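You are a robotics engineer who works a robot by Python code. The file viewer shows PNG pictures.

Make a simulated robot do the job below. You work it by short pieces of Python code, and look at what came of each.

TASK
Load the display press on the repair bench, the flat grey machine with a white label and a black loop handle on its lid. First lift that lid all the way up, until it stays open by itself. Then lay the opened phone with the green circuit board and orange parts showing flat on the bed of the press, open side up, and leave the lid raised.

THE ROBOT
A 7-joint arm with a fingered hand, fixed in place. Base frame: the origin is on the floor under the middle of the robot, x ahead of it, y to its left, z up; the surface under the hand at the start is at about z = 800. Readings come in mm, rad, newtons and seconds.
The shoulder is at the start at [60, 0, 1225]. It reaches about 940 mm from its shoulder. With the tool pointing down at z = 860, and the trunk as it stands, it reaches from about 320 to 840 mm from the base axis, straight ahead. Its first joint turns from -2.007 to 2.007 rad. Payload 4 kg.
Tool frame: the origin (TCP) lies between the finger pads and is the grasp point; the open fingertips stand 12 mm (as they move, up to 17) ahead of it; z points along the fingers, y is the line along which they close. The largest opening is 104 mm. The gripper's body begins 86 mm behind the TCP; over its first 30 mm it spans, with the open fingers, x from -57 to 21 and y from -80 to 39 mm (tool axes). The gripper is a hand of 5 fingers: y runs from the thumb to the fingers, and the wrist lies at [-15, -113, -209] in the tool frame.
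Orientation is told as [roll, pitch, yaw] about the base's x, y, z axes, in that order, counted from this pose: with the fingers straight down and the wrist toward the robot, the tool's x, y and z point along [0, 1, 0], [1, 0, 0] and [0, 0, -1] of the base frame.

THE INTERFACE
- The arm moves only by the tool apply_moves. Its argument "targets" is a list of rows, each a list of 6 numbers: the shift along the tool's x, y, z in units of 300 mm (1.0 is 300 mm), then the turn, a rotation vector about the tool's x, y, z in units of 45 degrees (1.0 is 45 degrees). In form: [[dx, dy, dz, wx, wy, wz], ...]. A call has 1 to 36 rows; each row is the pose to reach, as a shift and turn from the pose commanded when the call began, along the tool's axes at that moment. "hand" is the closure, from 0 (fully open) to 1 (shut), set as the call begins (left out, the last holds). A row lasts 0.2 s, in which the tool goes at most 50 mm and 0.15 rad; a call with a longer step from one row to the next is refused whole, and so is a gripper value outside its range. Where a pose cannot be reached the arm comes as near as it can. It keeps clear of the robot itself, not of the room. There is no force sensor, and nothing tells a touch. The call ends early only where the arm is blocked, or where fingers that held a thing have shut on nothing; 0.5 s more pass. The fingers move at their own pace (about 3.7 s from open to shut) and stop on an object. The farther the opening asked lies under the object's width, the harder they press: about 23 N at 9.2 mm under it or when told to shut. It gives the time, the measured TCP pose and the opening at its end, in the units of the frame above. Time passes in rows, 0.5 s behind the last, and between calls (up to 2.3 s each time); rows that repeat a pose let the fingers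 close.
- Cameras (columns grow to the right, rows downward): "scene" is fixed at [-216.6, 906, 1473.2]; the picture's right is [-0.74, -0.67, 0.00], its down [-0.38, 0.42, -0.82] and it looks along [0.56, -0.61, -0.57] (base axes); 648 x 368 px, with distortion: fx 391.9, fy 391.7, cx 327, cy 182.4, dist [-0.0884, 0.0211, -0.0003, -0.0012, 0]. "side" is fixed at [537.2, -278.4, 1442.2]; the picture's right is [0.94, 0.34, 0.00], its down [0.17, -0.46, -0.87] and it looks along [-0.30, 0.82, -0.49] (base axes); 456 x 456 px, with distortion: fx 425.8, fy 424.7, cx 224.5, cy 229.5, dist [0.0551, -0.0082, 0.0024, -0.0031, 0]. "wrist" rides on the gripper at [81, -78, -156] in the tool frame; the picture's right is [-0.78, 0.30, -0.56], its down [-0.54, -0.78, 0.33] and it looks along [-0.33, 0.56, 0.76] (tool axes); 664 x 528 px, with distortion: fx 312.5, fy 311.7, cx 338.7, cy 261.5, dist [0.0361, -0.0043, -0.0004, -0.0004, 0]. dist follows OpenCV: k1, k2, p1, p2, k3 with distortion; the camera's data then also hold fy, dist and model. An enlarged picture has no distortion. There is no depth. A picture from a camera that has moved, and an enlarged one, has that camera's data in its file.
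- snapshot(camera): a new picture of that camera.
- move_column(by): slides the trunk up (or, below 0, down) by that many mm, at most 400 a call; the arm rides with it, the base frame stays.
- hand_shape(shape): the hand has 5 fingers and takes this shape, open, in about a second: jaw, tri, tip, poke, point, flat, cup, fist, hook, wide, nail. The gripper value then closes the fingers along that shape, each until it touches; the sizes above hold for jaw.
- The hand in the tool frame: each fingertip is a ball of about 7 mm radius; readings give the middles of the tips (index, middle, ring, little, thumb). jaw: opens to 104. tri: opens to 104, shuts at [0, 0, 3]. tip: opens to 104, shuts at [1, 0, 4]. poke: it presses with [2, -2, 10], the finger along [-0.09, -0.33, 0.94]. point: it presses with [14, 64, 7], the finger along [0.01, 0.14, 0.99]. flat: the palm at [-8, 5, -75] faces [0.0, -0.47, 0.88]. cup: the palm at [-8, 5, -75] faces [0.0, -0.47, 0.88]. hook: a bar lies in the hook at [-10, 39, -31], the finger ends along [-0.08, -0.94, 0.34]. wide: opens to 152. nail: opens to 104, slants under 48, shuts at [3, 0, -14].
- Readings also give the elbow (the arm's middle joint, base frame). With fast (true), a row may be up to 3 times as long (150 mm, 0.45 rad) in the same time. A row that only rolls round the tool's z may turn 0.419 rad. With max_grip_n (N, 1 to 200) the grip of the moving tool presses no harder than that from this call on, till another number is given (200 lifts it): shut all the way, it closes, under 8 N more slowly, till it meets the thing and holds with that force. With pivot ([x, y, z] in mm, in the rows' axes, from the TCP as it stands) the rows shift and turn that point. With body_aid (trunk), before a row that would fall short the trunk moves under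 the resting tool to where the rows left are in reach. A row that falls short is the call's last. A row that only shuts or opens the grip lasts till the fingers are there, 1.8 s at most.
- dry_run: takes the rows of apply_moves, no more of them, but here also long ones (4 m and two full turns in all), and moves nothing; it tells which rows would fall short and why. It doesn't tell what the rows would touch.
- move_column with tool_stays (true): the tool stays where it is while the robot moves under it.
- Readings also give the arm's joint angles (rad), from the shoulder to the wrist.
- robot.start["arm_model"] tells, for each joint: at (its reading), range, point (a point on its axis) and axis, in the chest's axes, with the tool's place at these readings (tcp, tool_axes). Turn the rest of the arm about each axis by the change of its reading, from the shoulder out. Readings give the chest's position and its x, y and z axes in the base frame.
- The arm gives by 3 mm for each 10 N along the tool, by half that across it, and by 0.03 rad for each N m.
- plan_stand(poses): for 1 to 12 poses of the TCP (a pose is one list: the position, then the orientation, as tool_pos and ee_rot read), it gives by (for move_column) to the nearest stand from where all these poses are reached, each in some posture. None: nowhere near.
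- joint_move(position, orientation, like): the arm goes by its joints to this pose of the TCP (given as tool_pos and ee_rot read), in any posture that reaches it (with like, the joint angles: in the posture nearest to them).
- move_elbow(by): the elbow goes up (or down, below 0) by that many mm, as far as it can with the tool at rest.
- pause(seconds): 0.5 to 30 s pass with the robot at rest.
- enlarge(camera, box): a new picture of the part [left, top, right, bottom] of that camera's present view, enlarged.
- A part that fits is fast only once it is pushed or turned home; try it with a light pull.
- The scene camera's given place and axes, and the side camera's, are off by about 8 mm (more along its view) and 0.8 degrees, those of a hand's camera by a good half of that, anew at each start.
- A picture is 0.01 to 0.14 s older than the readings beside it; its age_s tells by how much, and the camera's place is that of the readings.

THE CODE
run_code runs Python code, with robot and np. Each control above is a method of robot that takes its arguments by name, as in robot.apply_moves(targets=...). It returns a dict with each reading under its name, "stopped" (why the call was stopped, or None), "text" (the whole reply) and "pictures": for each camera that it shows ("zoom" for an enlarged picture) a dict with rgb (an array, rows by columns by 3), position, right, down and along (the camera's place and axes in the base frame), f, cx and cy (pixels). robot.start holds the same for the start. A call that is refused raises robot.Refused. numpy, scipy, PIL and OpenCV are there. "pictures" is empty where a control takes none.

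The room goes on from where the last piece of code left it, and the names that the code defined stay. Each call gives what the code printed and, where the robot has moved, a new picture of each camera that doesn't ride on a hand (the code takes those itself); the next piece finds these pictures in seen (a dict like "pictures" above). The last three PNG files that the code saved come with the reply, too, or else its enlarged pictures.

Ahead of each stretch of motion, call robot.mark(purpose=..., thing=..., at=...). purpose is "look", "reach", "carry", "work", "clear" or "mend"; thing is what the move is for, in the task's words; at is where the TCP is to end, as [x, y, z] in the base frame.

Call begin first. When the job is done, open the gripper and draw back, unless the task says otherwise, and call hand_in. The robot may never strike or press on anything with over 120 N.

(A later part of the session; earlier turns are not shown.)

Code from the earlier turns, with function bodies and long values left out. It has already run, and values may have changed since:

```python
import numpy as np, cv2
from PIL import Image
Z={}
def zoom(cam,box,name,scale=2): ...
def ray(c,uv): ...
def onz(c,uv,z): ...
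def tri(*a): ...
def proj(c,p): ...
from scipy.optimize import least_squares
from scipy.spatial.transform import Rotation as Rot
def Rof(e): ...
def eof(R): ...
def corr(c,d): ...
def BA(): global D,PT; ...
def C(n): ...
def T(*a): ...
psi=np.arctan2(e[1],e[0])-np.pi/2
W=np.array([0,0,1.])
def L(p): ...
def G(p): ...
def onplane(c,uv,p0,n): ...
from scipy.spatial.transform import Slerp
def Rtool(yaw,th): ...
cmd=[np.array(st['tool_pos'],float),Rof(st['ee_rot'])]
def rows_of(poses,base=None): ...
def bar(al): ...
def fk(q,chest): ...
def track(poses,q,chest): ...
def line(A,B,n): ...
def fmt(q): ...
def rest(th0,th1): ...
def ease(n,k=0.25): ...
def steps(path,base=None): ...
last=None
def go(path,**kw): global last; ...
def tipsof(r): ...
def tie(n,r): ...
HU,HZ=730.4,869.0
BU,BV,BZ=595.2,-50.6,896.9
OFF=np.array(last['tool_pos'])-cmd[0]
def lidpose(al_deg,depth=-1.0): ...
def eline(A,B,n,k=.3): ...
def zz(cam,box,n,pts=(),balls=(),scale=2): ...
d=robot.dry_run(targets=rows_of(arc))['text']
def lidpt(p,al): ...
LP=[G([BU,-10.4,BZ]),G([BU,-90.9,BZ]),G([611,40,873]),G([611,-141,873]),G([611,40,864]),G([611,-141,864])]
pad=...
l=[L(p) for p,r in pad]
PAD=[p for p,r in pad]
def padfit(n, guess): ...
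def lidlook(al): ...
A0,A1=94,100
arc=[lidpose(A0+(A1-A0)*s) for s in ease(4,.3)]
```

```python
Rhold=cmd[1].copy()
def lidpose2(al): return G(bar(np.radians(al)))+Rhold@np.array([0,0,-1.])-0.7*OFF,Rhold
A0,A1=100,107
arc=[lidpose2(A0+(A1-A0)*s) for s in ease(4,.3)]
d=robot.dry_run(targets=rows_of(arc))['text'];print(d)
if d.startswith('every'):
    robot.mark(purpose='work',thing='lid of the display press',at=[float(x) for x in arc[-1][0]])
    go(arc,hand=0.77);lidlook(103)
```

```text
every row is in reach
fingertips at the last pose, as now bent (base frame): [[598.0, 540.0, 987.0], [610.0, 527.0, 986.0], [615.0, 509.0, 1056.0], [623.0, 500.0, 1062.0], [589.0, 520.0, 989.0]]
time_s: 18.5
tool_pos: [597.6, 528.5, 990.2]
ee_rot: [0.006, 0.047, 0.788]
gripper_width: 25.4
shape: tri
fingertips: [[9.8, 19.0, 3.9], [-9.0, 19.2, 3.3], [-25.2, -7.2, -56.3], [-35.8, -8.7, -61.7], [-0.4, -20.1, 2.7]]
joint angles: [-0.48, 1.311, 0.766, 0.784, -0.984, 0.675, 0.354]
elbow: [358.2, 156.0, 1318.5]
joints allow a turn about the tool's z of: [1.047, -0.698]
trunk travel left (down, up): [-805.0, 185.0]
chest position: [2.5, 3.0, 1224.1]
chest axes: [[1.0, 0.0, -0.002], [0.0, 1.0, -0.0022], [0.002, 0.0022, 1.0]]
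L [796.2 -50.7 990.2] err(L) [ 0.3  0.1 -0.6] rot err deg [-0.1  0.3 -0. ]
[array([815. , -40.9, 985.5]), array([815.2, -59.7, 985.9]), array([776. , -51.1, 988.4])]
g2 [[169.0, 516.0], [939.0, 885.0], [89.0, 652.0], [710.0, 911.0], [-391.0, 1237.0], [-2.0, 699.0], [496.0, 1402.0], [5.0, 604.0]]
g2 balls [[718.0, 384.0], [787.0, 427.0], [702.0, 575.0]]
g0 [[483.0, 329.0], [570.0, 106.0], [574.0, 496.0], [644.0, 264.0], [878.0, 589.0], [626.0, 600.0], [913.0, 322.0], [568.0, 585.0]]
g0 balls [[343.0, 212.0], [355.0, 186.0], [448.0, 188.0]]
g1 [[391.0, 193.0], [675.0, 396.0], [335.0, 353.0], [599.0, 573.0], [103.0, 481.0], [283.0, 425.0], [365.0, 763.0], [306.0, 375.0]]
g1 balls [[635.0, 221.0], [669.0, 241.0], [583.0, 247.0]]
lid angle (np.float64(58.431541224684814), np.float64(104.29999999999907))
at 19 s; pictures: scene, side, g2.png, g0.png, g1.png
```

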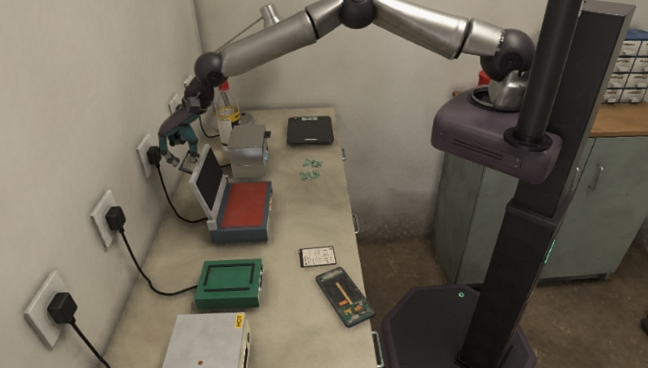

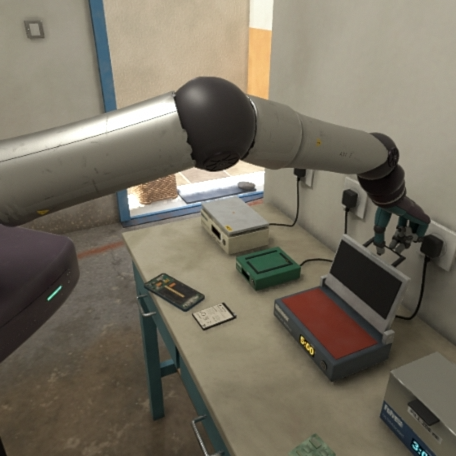

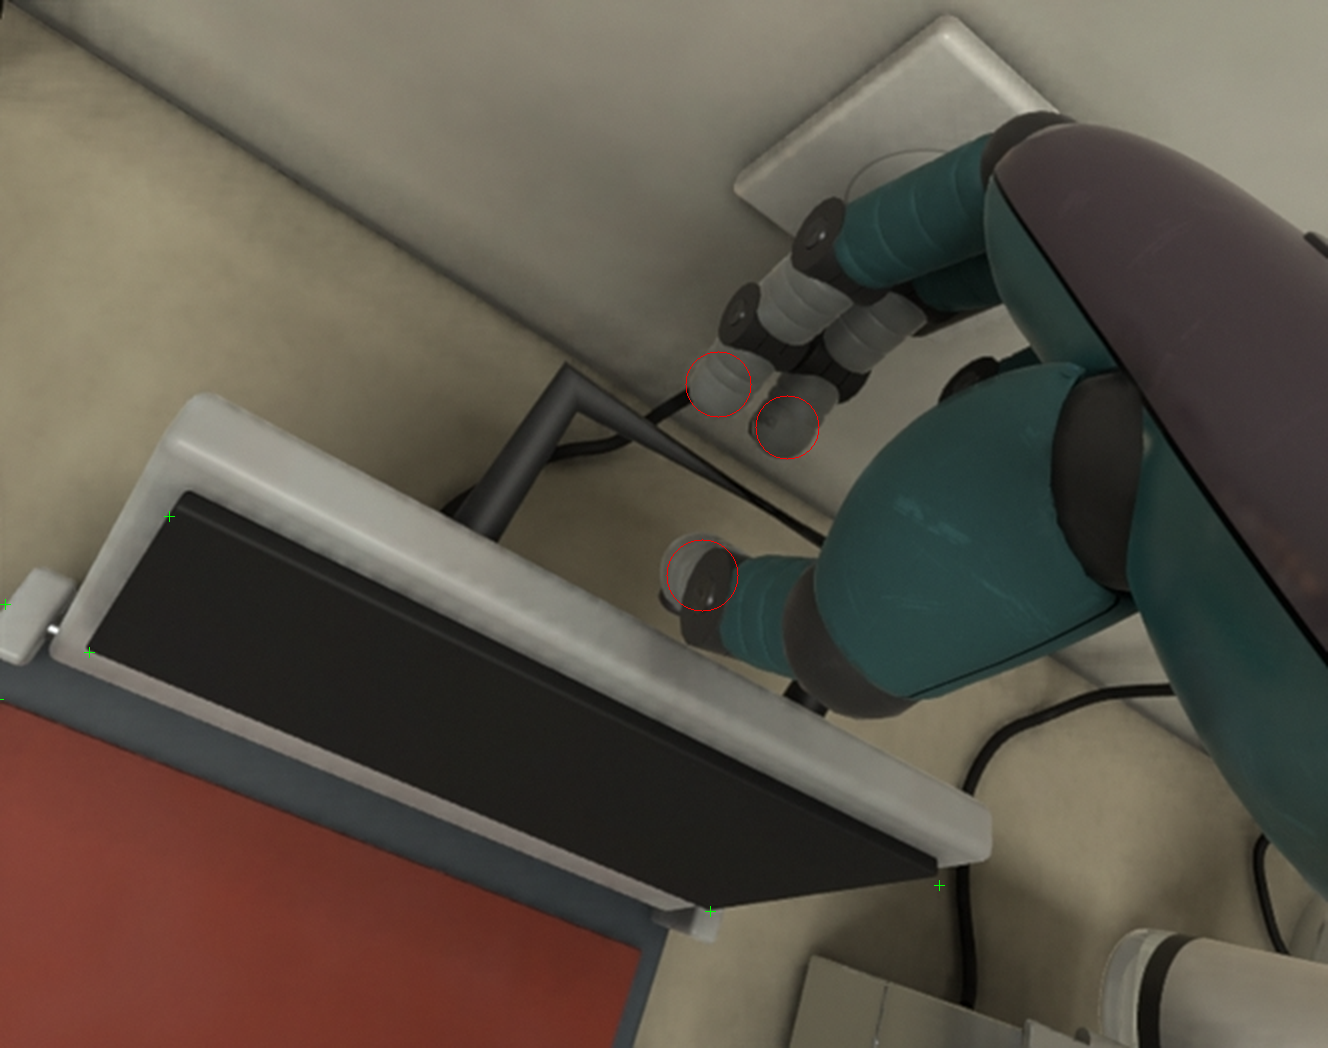

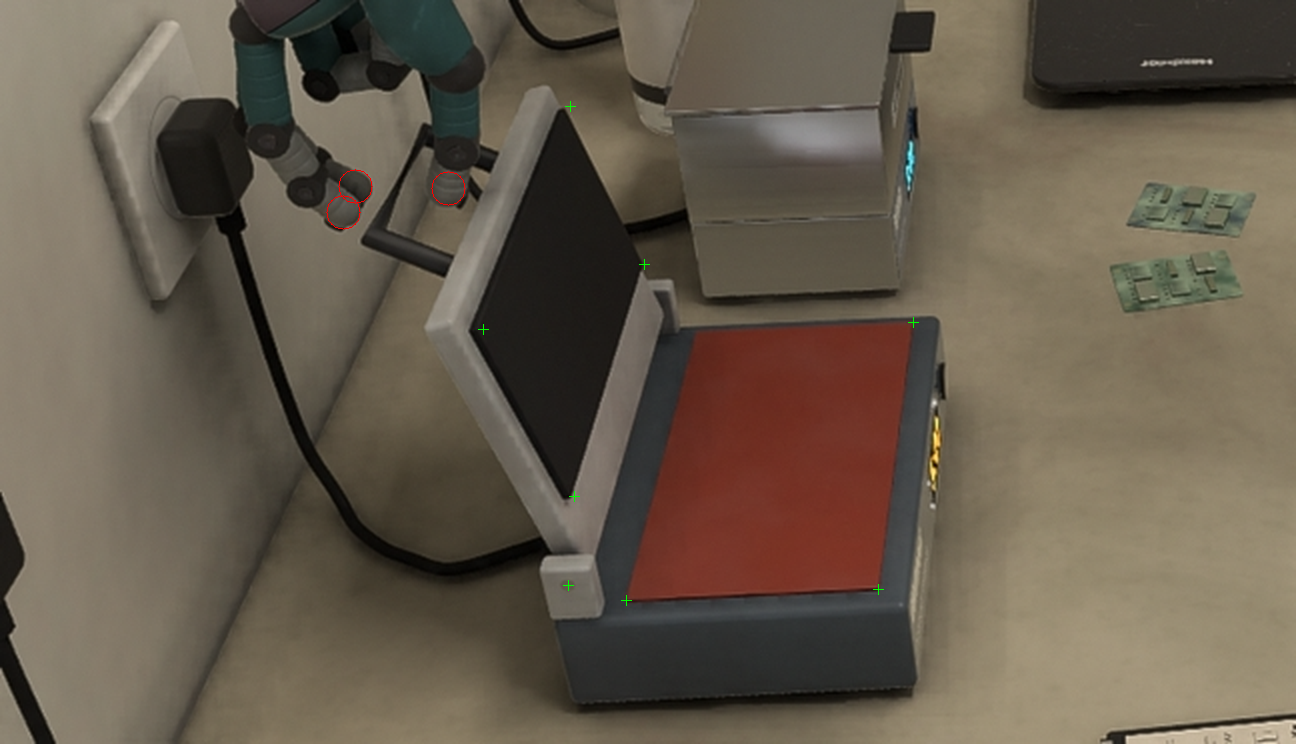

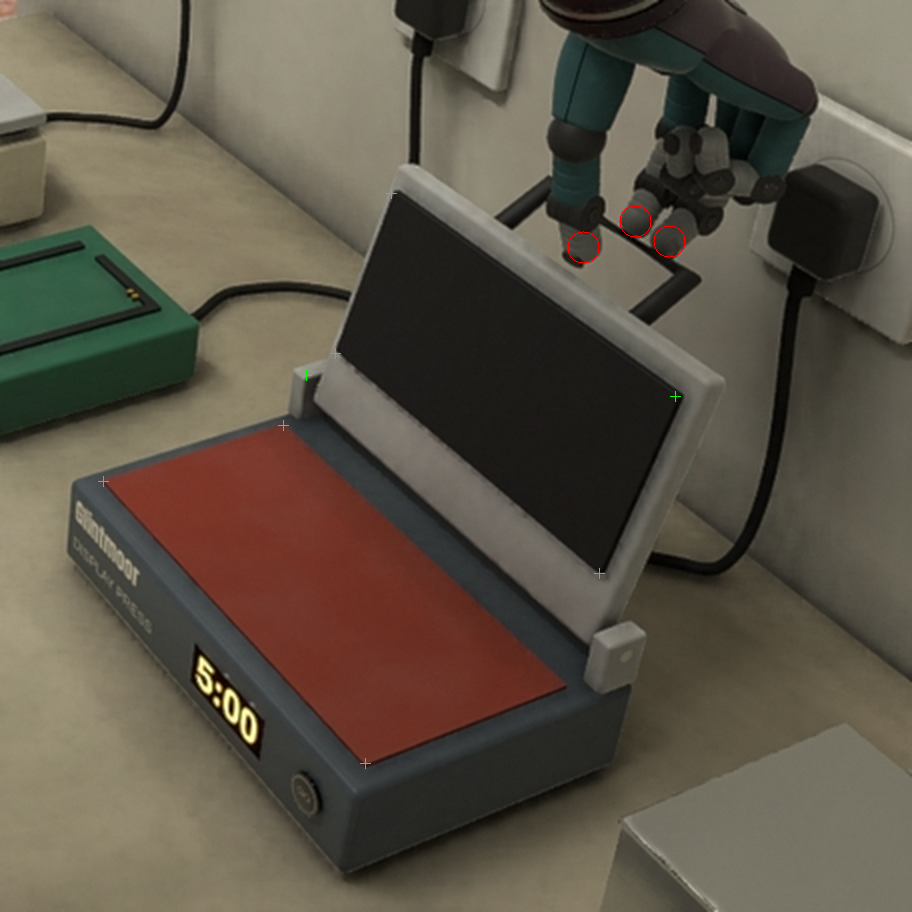

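```python
zz('scene',[165,130,285,250],'g0');print('lid',padfit('g0',104))
S=np.array([PT['s%d'%i] for i in range(1,11)])
pc=S[[0,4,5,9]].mean(0);a=(S[0]+S[9]-S[4]-S[5]);a[2]=0;a/=np.linalg.norm(a);b=np.cross(W,a);Fp=np.array([a,b,W]);print(pc,np.degrees(np.arctan2(b[1],b[0])))
def outline(c0,a,b,z,hl=76,hw=35,r=9):
    o=[]
    for sx,sy,t0 in((1,1,0),(-1,1,90),(-1,-1,180),(1,-1,270)):
        for t in np.radians(np.arange(t0,t0+91,15)):
            p=c0+a*(sx*(hl-r)+r*np.cos(t))+b*(sy*(hw-r)+r*np.sin(t));p=p.copy();p[2]=z;o.append(p)
    return np.array(o)
def draw(n,polys):
    im=Z[n]['rgb'].copy()
    for o,col in polys: cv2.polylines(im,[np.round(proj(C(n),o)).astype(np.int32)],True,col,1)
    Image.fromarray(im).save(n+'_o.png')
for n in('b0','b1','b2'): draw(n,[(outline(pc,a,b,809),(0,255,0)),(outline(pc,a,b,800),(255,0,0))])
```

```text
lid (np.float64(58.634107833292504), np.float64(104.29999999999913))
[137.2 466.7 807.2] 69.23309464186217
at 19 s; pictures: b0_o.png, b1_o.png, b2_o.png
```

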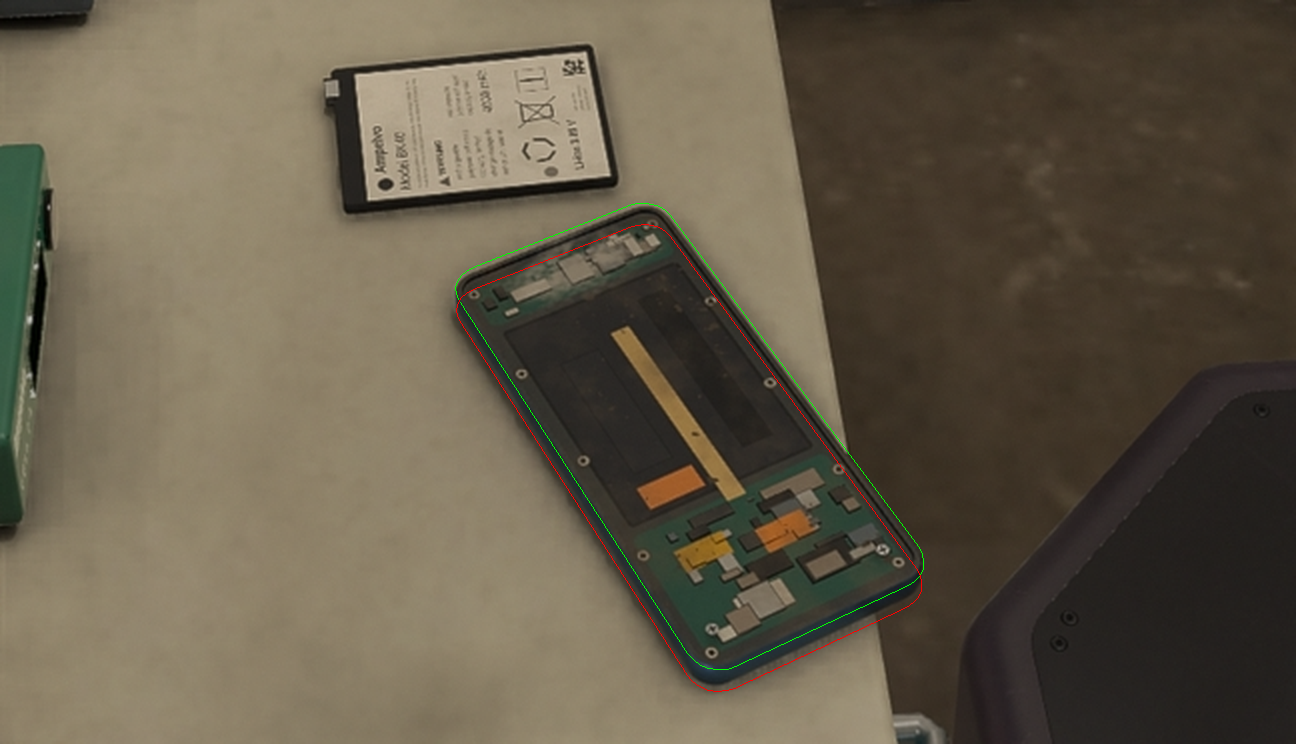

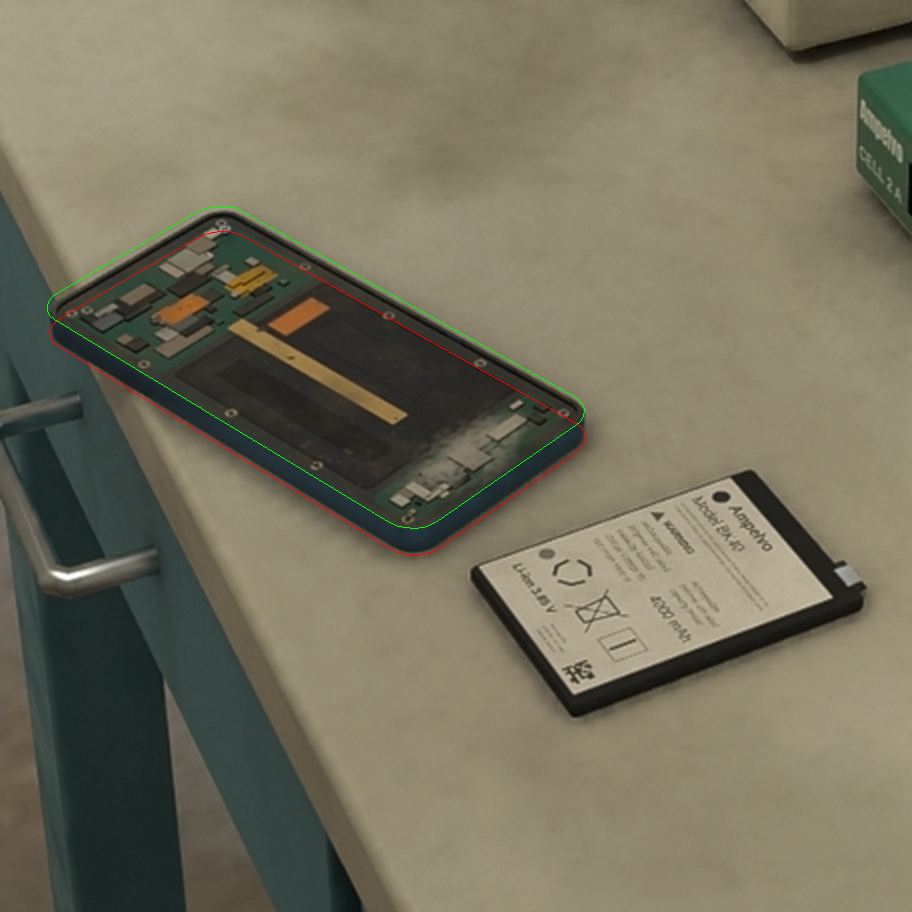

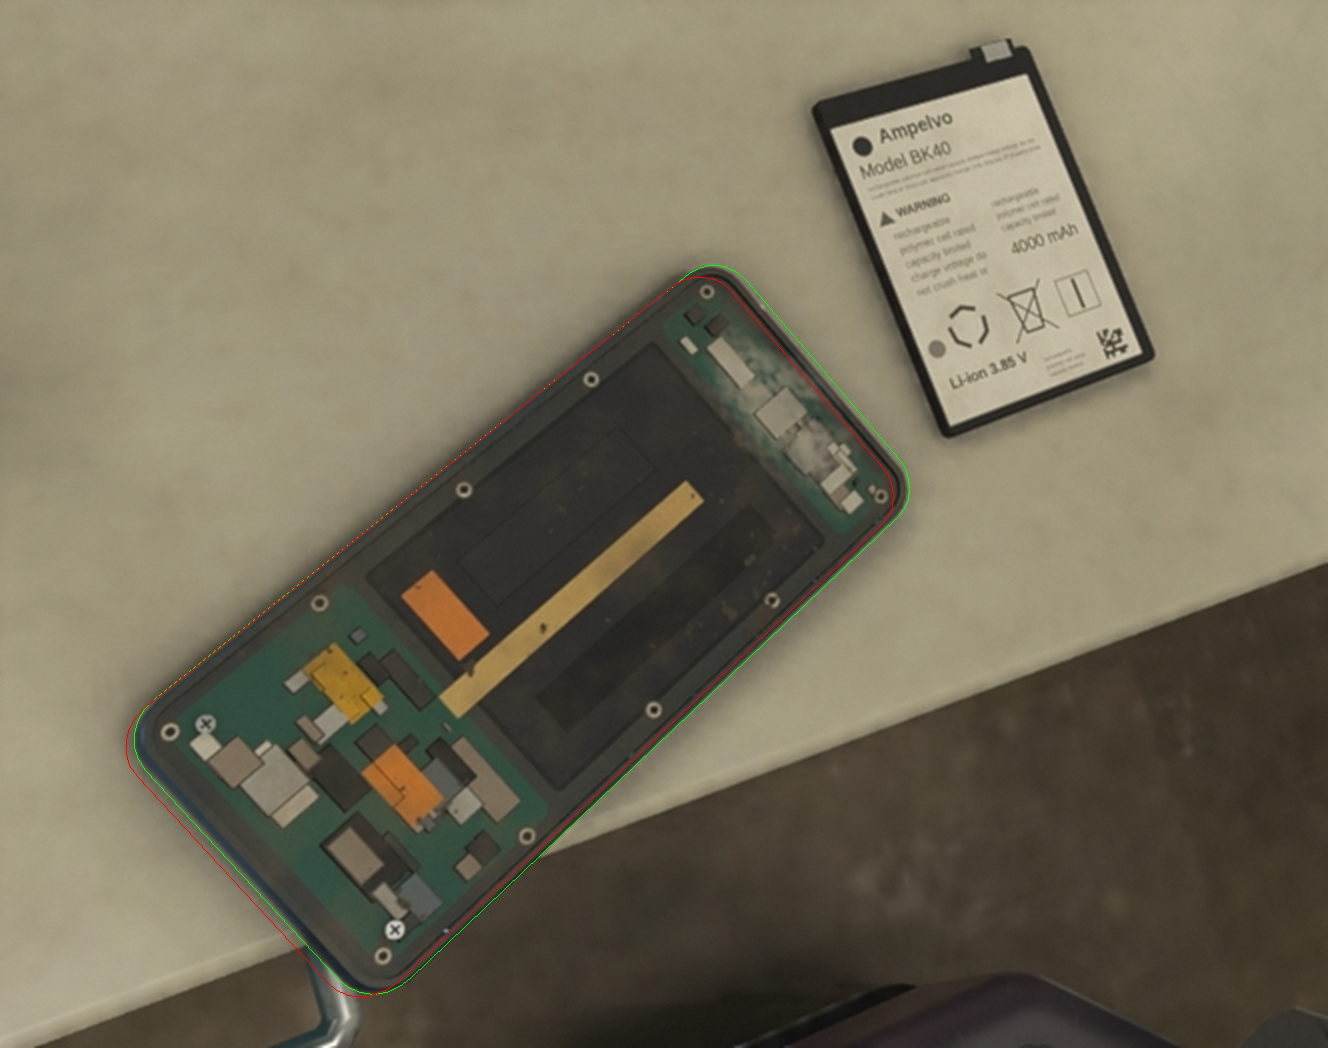

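```python
zz('wrist',[295,320,360,380],'k2');zz('scene',[180,145,215,175],'k0')
yawp=np.arctan2(b[1],b[0]);Rp=Rtool(yawp,np.radians(.5))
def bez(ctrl,Ra,Rb,n,k=.25,r0=0,r1=1):
    ctrl=np.array(ctrl,float);t=np.linspace(0,1,400)
    from scipy.special import comb
    m=len(ctrl)-1;B=np.array([comb(m,i)*t**i*(1-t)**(m-i) for i in range(m+1)]).T@ctrl
    s=np.r_[0,np.cumsum(np.linalg.norm(np.diff(B,axis=0),axis=1))];s/=s[-1]
    sl=Slerp([0,1],Rot.from_matrix([Ra,Rb]));out=[]
    for e in ease(n,k):
        x=np.clip((e-r0)/(r1-r0),0,1)
        out.append((np.array([np.interp(e,s,B[:,i]) for i in range(3)]),sl(x).as_matrix()))
    return out
up=bez([cmd[0],cmd[0]+[0,0,38],cmd[0]+G([-22,6,50])],cmd[1],cmd[1],4,.3)
hover=np.array([pc[0],pc[1],845.])
trav=bez([up[-1][0],G([640,20,1060]),hover+[0,0,130],hover],cmd[1],Rp,18,.25,0,.85)
print(steps(up+trav));print([L(p).round().tolist() for p,R in up+trav])
print(robot.dry_run(targets=rows_of(up+trav+[(hover-[0,0,35],Rp),(hover+[0,0,50],Rp),(G([550,90,910]),Rtool(psi+.2,0)),(G([660,-50,900]),Rtool(psi,0)),(G([660,-50,862]),Rtool(psi,0))]))['text'])
```

```text
(np.float64(35.43958122583147), 0.033831371669607646)
[[795.0, -51.0, 1002.0], [792.0, -50.0, 1019.0], [782.0, -47.0, 1034.0], [774.0, -45.0, 1041.0], [768.0, -42.0, 1042.0], [753.0, -34.0, 1043.0], [729.0, -20.0, 1043.0], [702.0, -2.0, 1042.0], [673.0, 19.0, 1038.0], [645.0, 40.0, 1033.0], [618.0, 61.0, 1025.0], [591.0, 83.0, 1017.0], [565.0, 105.0, 1006.0], [540.0, 127.0, 994.0], [516.0, 148.0, 979.0], [493.0, 169.0, 963.0], [472.0, 190.0, 943.0], [452.0, 208.0, 920.0], [438.0, 222.0, 893.0], [430.0, 230.0, 869.0], [428.0, 232.0, 851.0], [428.0, 232.0, 845.0]]
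every row is in reach
fingertips at the last pose, as now bent (base frame): [[508.0, 452.0, 858.0], [521.0, 439.0, 858.0], [514.0, 409.0, 918.0], [521.0, 401.0, 924.0], [487.0, 418.0, 859.0]]
at 19 s; pictures: scene, side, k2.png, k0.png
```

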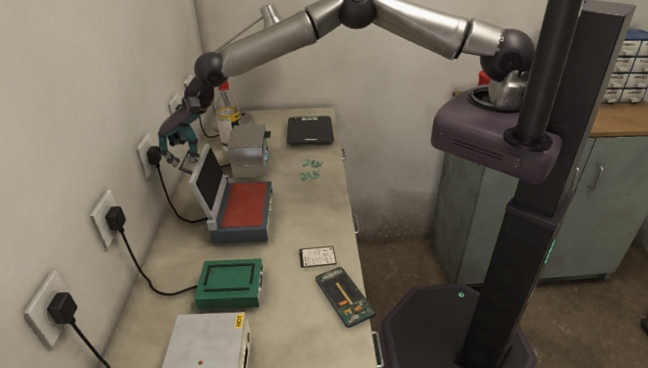

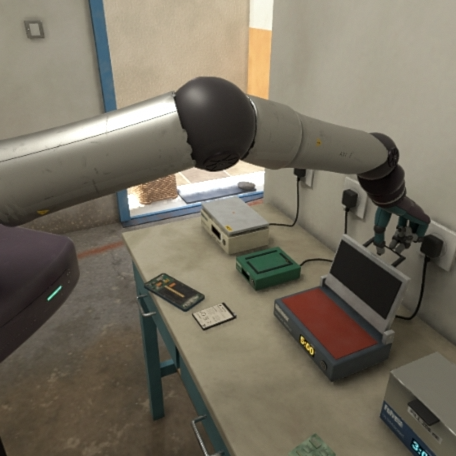

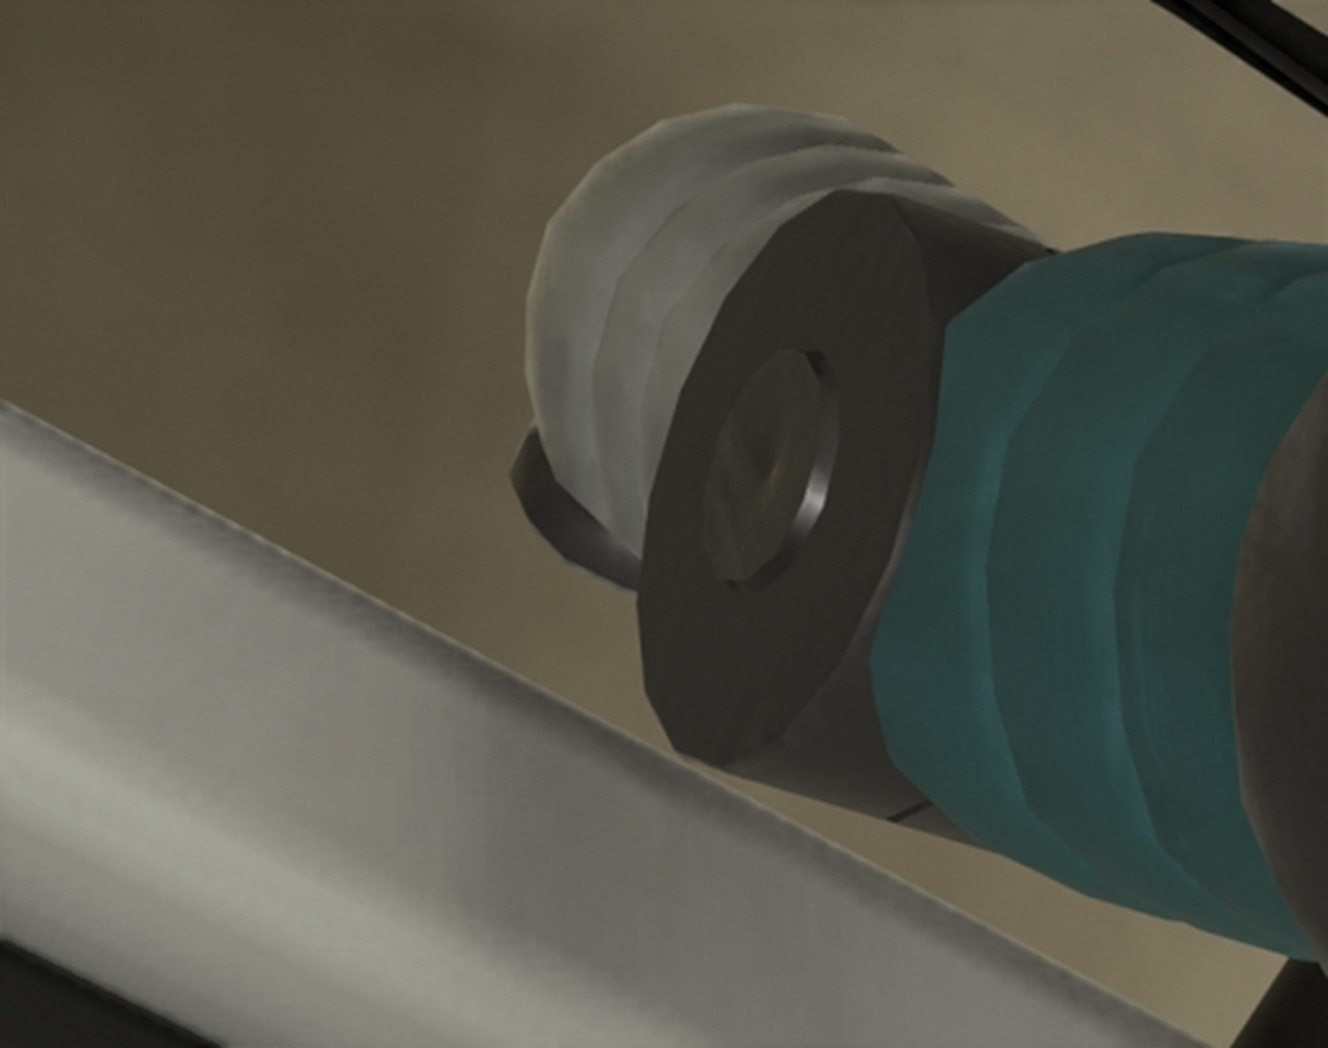

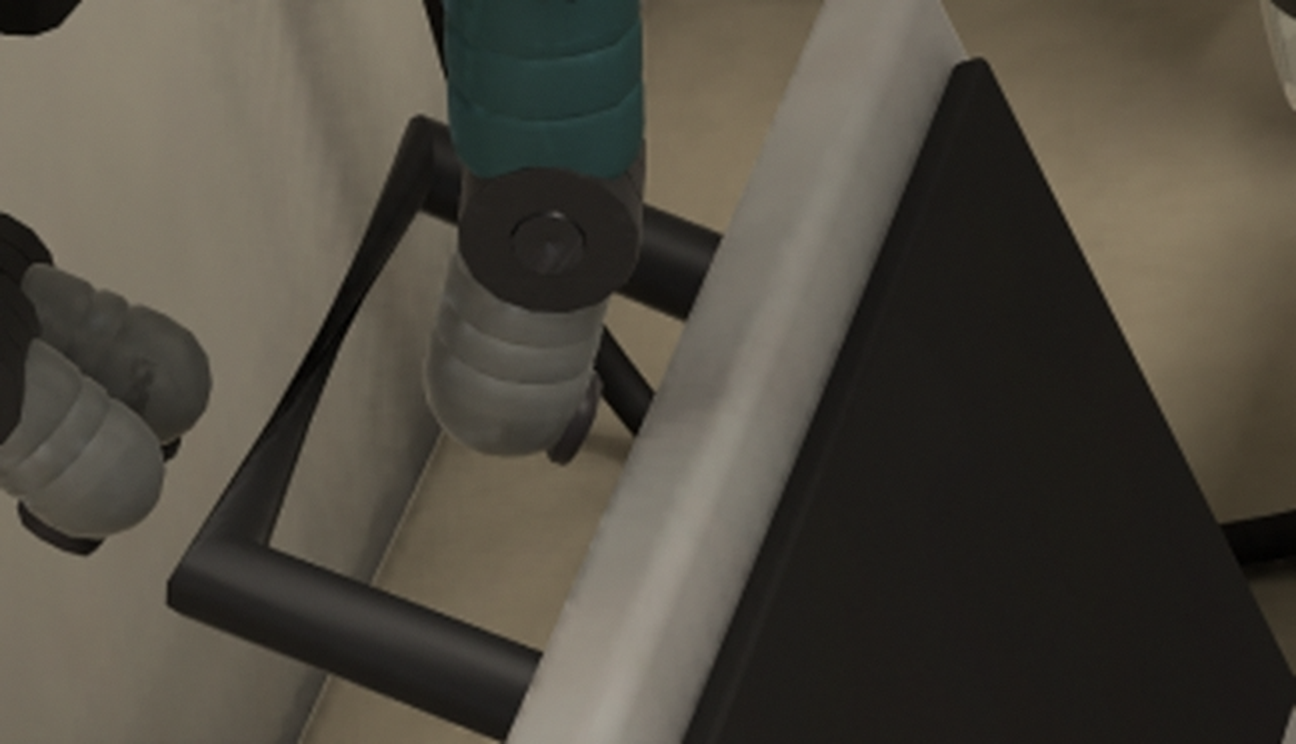

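```python
robot.mark(purpose='clear',thing='lid of the display press',at=[float(x) for x in up[-1][0]])
go(up)
if not last['stopped']:
    robot.mark(purpose='reach',thing='opened phone',at=[float(pc[0]),float(pc[1]),810.5])
    go(trav,hand=0.19)
tp=tipsof(last)[[0,1,4]];print([Fp@(t-[pc[0],pc[1],0]) for t in tp])
zz('scene',[165,130,285,250],'g0');print('lid',padfit('g0',104))
zz('wrist',[150,180,470,490],'m2',S,tp)
zz('scene',[295,235,390,335],'m0',S,tp)
zz('side',[130,235,225,325],'m1',S,tp)
```

```text
time_s: 19.8
tool_pos: [576.8, 515.2, 1043.3]
ee_rot: [0.006, 0.046, 0.787]
gripper_width: 25.4
shape: tri
fingertips: [[9.8, 19.0, 3.9], [-9.0, 19.2, 3.3], [-25.8, -7.9, -54.7], [-36.3, -8.5, -60.5], [-0.4, -20.1, 2.7]]
joint angles: [-0.44, 1.166, 0.761, 0.935, -0.963, 0.691, 0.414]
elbow: [350.8, 137.4, 1363.0]
joints allow a turn about the tool's z of: [1.222, -0.873]
trunk travel left (down, up): [-805.0, 185.0]
chest position: [2.3, 2.9, 1224.1]
chest axes: [[1.0, 0.0, -0.0018], [0.0, 1.0, -0.002], [0.0018, 0.002, 1.0]]
L [ 772.1  -45.3 1043.3] err(L) [-1.8 -0.5  2.5] rot err deg [-0.1  0.3  0. ]
time_s: 24.5
tool_pos: [137.0, 463.3, 845.2]
ee_rot: [-0.002, -0.008, 1.207]
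gripper_width: 85.1
shape: tri
fingertips: [[8.7, 49.1, 4.5], [-9.2, 49.0, 3.4], [-25.8, -7.9, -54.7], [-36.3, -8.5, -60.5], [-0.3, -49.9, 3.6]]
joint angles: [-0.852, 1.222, 0.635, 1.953, -2.548, 0.77, 2.227]
elbow: [275.3, 247.1, 1345.1]
joints allow a turn about the tool's z of: [1.92, -3.84]
trunk travel left (down, up): [-805.0, 185.0]
chest position: [0.9, 4.4, 1226.2]
chest axes: [[1.0, 0.0, -0.0007], [0.0, 1.0, -0.0022], [0.0007, 0.0022, 1.0]]
L [425.  229.7 845.2] err(L) [-2.5 -2.3  0.2] rot err deg [ 0.  -0.1  0.1]
[array([ -7.6,  45.9, 841.1]), array([ 10.3,  45.8, 842.2]), array([  1.3, -53.1, 841.2])]
lid (np.float64(55.87441594201104), np.float64(104.39999999999912))
m2 [[942.0, 490.0], [842.0, 422.0], [723.0, 350.0], [593.0, 264.0], [448.0, 176.0], [301.0, 424.0], [466.0, 524.0], [625.0, 600.0], [762.0, 673.0], [887.0, 737.0]]
m2 balls [[805.0, 216.0], [873.0, 261.0], [678.0, 724.0]]
m0 [[464.0, 316.0], [509.0, 391.0], [568.0, 474.0], [625.0, 564.0], [690.0, 656.0], [867.0, 570.0], [810.0, 481.0], [745.0, 399.0], [689.0, 322.0], [634.0, 248.0]]
m0 balls [[528.0, 437.0], [499.0, 389.0], [816.0, 288.0]]
m1 [[694.0, 609.0], [603.0, 555.0], [502.0, 502.0], [410.0, 449.0], [318.0, 401.0], [154.0, 500.0], [234.0, 556.0], [330.0, 609.0], [424.0, 667.0], [523.0, 726.0]]
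m1 balls [[520.0, 353.0], [569.0, 376.0], [251.0, 545.0]]
at 25 s; pictures: scene, side, m2.png, m0.png, m1.png
```

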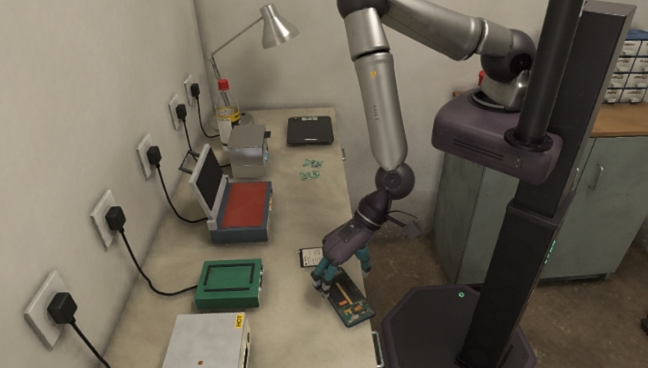

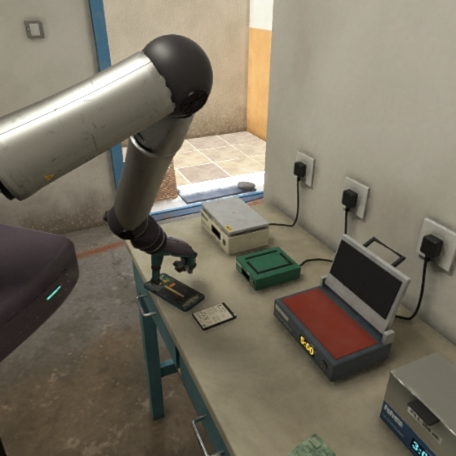

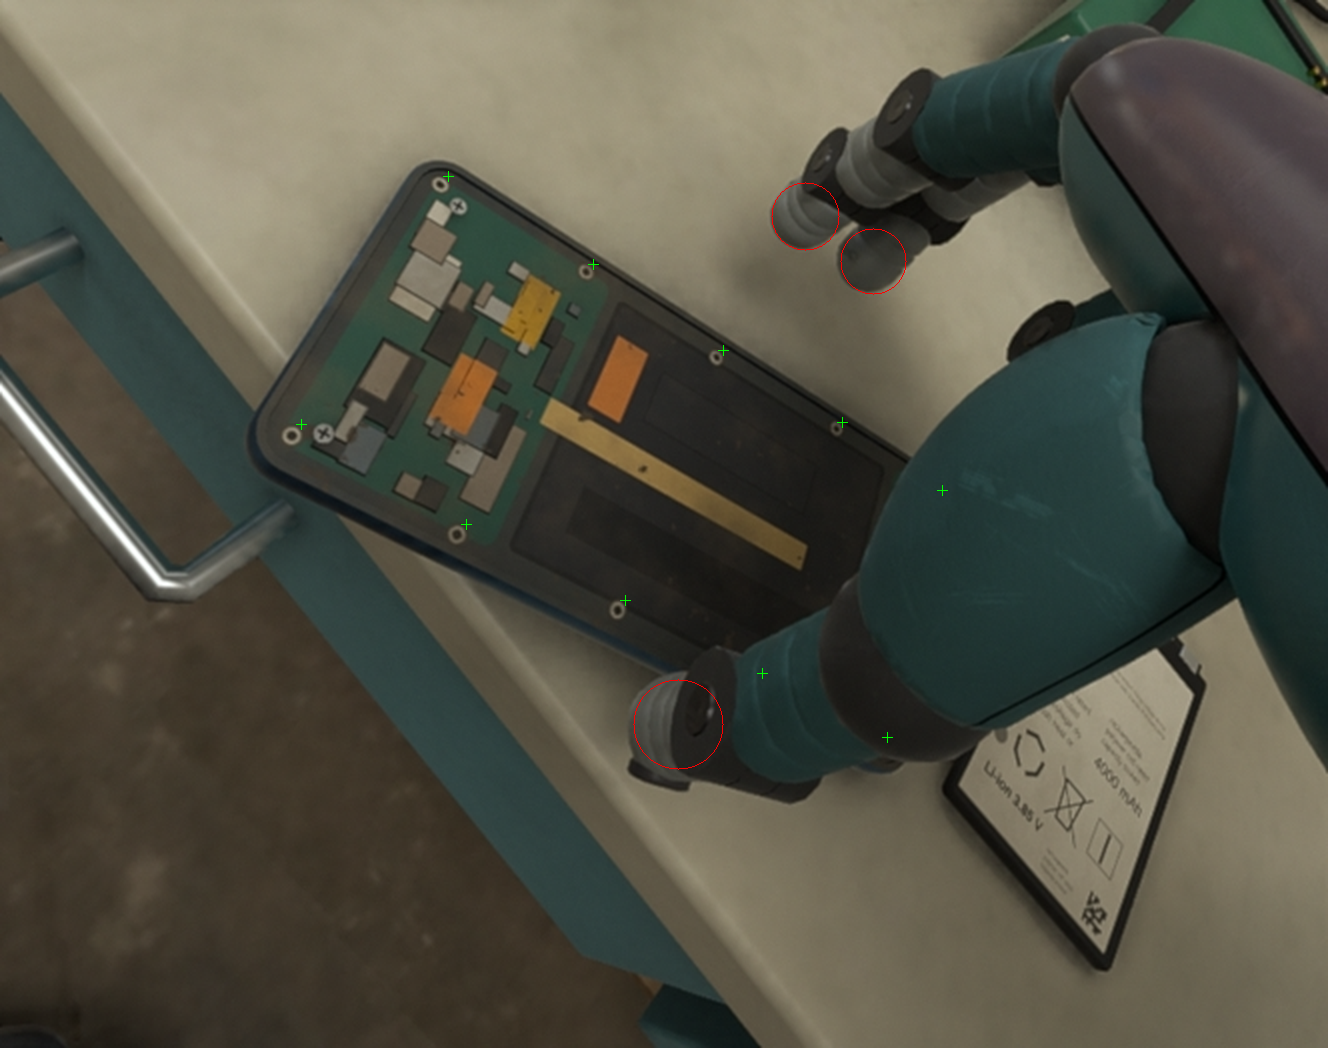

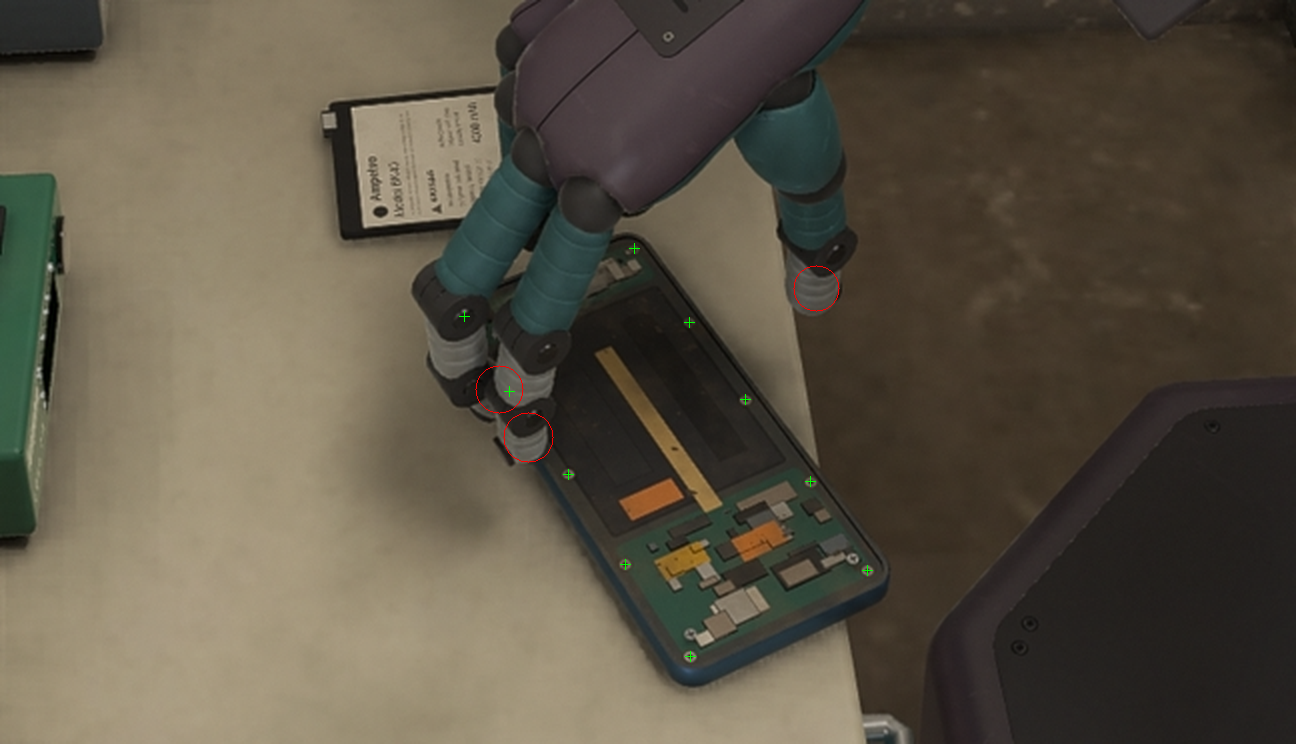

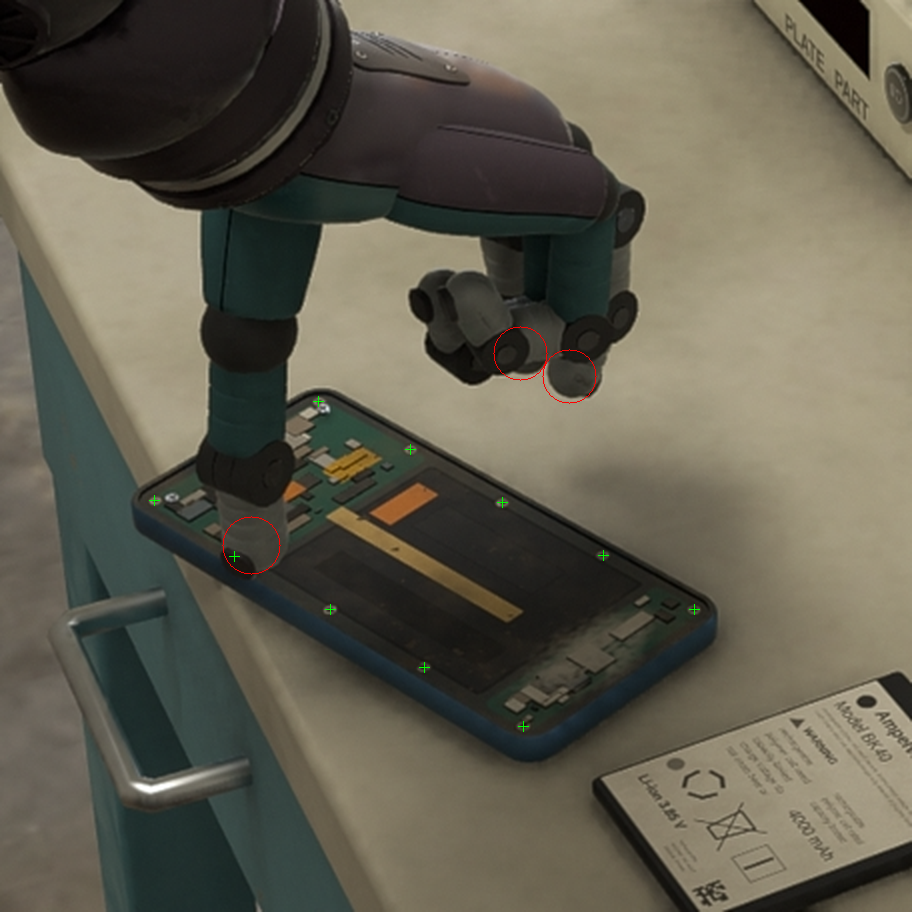

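```python
mo={1:(837,428),2:(716,357),3:(586,271),4:(440,184),5:(292,435),6:(457,534),7:(617,610)}
def resid(t):
    c=C('m2');r=[]
    for i,uv in mo.items(): r+=list((proj(c,S[i]-t)[0]-uv)/1.0)
    return np.array(r)
s=least_squares(resid,np.zeros(3));dt=s.x;print('hand offset from reading',dt,Fp@dt,np.abs(s.fun).max())
true=np.array(last['tool_pos'])+dt;print('hand in phone frame',Fp@(true-[pc[0],pc[1],0]),'vs cmd',true-cmd[0])
print('thumb',Fp@(T(('m0',(812,289)),('m1',(255,546)))[0]-[pc[0],pc[1],0]),T(('m0',(812,289)),('m1',(255,546)))[1])
print('middle',Fp@(T(('m0',(494,396)),('m1',(575,372)))[0]-[pc[0],pc[1],0]))
print('given cam',Z['m2']['given']['position']-Z['m2']['position'])
gp=np.array([pc[0],pc[1],810.4])-(true-cmd[0])
Rq=Rtool(psi,np.radians(.5))
down=eline(cmd,(gp,Rp),6)
car=bez([gp,gp+[0,0,130],G([540,60,930]),G([660,-50.5,935]),G([660,-50.5,880])],Rp,Rq,22,.25,.12,.85)
print([L(p).round().tolist() for p,R in car])
print(robot.dry_run(targets=rows_of(down+car+[(G([660,-50.5,861]),Rq),(G([655,-50.5,920]),Rq),(G([580,-30,1020]),Rq)]))['text'])
```

```text
hand offset from reading [1.1 1.7 0.8] [0.4 2.  0.8] 1.1653192038630777
hand in phone frame [  1.5  -1.2 846. ] vs cmd [ 0.9 -1.7  1. ]
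thumb [  1.9 -52.3 840.6] [0.0, 0.0]
middle [  9.4  48.3 841.7]
given cam [ 0.1  1.  -1.2]
[[428.0, 234.0, 813.0], [429.0, 233.0, 823.0], [431.0, 230.0, 838.0], [435.0, 223.0, 857.0], [444.0, 210.0, 874.0], [455.0, 194.0, 889.0], [468.0, 176.0, 899.0], [482.0, 158.0, 907.0], [496.0, 139.0, 913.0], [511.0, 120.0, 918.0], [525.0, 101.0, 921.0], [541.0, 82.0, 923.0], [556.0, 63.0, 924.0], [572.0, 45.0, 924.0], [588.0, 26.0, 923.0], [604.0, 8.0, 921.0], [620.0, -10.0, 917.0], [636.0, -26.0, 911.0], [649.0, -40.0, 903.0], [657.0, -48.0, 893.0], [660.0, -50.0, 883.0], [660.0, -50.0, 880.0]]
every row is in reach
fingertips at the last pose, as now bent (base frame): [[459.0, 430.0, 1017.0], [472.0, 418.0, 1017.0], [443.0, 366.0, 1075.0], [450.0, 357.0, 1081.0], [396.0, 354.0, 1017.0]]
at 25 s; pictures: scene, side
```

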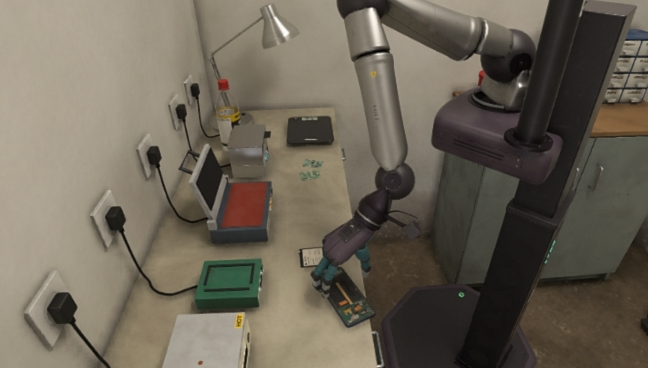

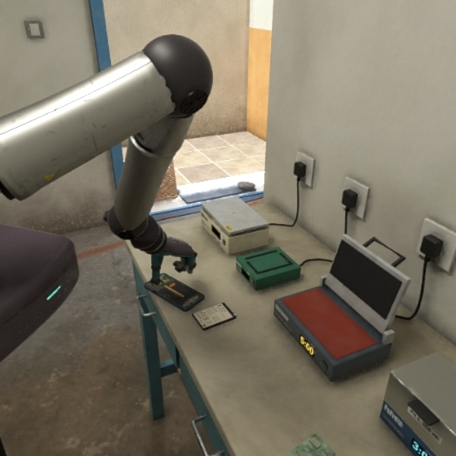

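```python
Rp=Rtool(yawp,0);Rq=Rtool(psi,0)
gp[2]=810.3
robot.mark(purpose='reach',thing='opened phone',at=[float(x) for x in gp])
go(eline(cmd,(gp,Rp),6))
if not last['stopped'] and abs(last['tool_pos'][2]-810.7)<2.5:
    go([(gp,Rp)],hand=0.45,max_grip_n=14)
tp=tipsof(last)[[0,1,4]];print([Fp@(t-[pc[0],pc[1],0]) for t in tp])
zz('wrist',[130,160,470,490],'n2',S,tp)
zz('scene',[295,235,390,335],'n0',S,tp)
zz('side',[130,235,225,325],'n1',S,tp)
```

```text
time_s: 26.1
tool_pos: [135.6, 466.8, 812.5]
ee_rot: [0.001, 0.0, 1.206]
gripper_width: 84.8
shape: tri
fingertips: [[8.7, 49.1, 4.5], [-8.7, 48.2, 2.6], [-25.8, -7.9, -54.7], [-36.3, -8.5, -60.5], [-0.3, -49.9, 3.6]]
joint angles: [-0.86, 1.323, 0.62, 1.885, -2.602, 0.78, 2.234]
elbow: [283.5, 256.0, 1312.0]
joints allow a turn about the tool's z of: [1.92, -3.84]
trunk travel left (down, up): [-805.0, 185.0]
chest position: [0.9, 4.4, 1226.2]
chest axes: [[1.0, 0.0, -0.0007], [0.0, 1.0, -0.0022], [0.0007, 0.0022, 1.0]]
L [426.5 233.2 812.5] err(L) [-1.6 -0.6  2.2] rot err deg [-0.   0.1  0.1]
time_s: 27.6
tool_pos: [136.4, 466.7, 812.2]
ee_rot: [0.001, 0.0, 1.206]
gripper_width: 64.9
shape: tri
fingertips: [[8.7, 39.6, 3.6], [-7.8, 39.8, 3.9], [-23.7, -7.5, -62.6], [-36.6, -7.9, -67.7], [-0.1, -40.2, 3.2]]
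joint angles: [-0.86, 1.321, 0.62, 1.885, -2.599, 0.778, 2.232]
elbow: [280.5, 255.5, 1314.9]
joints allow a turn about the tool's z of: [1.92, -3.84]
trunk travel left (down, up): [-805.0, 185.0]
chest position: [1.0, 4.4, 1226.2]
chest axes: [[1.0, 0.0, -0.0008], [0.0, 1.0, -0.0022], [0.0008, 0.0022, 1.0]]
L [427.  232.6 812.2] err(L) [-1.1 -1.3  1.9] rot err deg [-0.   0.1  0.1]
[array([ -9.3,  39.4, 808.6]), array([  7.2,  39.5, 808.3]), array([ -0.7, -40.5, 809. ])]
n2 [[1058.0, 512.0], [958.0, 440.0], [837.0, 363.0], [704.0, 271.0], [553.0, 174.0], [403.0, 436.0], [580.0, 546.0], [747.0, 627.0], [888.0, 706.0], [1015.0, 773.0]]
n2 balls [[817.0, 298.0], [875.0, 339.0], [728.0, 686.0]]
n0 [[464.0, 316.0], [509.0, 391.0], [568.0, 474.0], [625.0, 564.0], [690.0, 656.0], [867.0, 570.0], [810.0, 481.0], [745.0, 399.0], [689.0, 322.0], [634.0, 248.0]]
n0 balls [[553.0, 509.0], [526.0, 468.0], [778.0, 384.0]]
n1 [[694.0, 609.0], [603.0, 555.0], [502.0, 502.0], [410.0, 449.0], [318.0, 401.0], [154.0, 500.0], [234.0, 556.0], [330.0, 609.0], [424.0, 667.0], [523.0, 726.0]]
n1 balls [[503.0, 465.0], [548.0, 491.0], [294.0, 623.0]]
at 28 s; pictures: scene, side, n2.png, n0.png, n1.png
```

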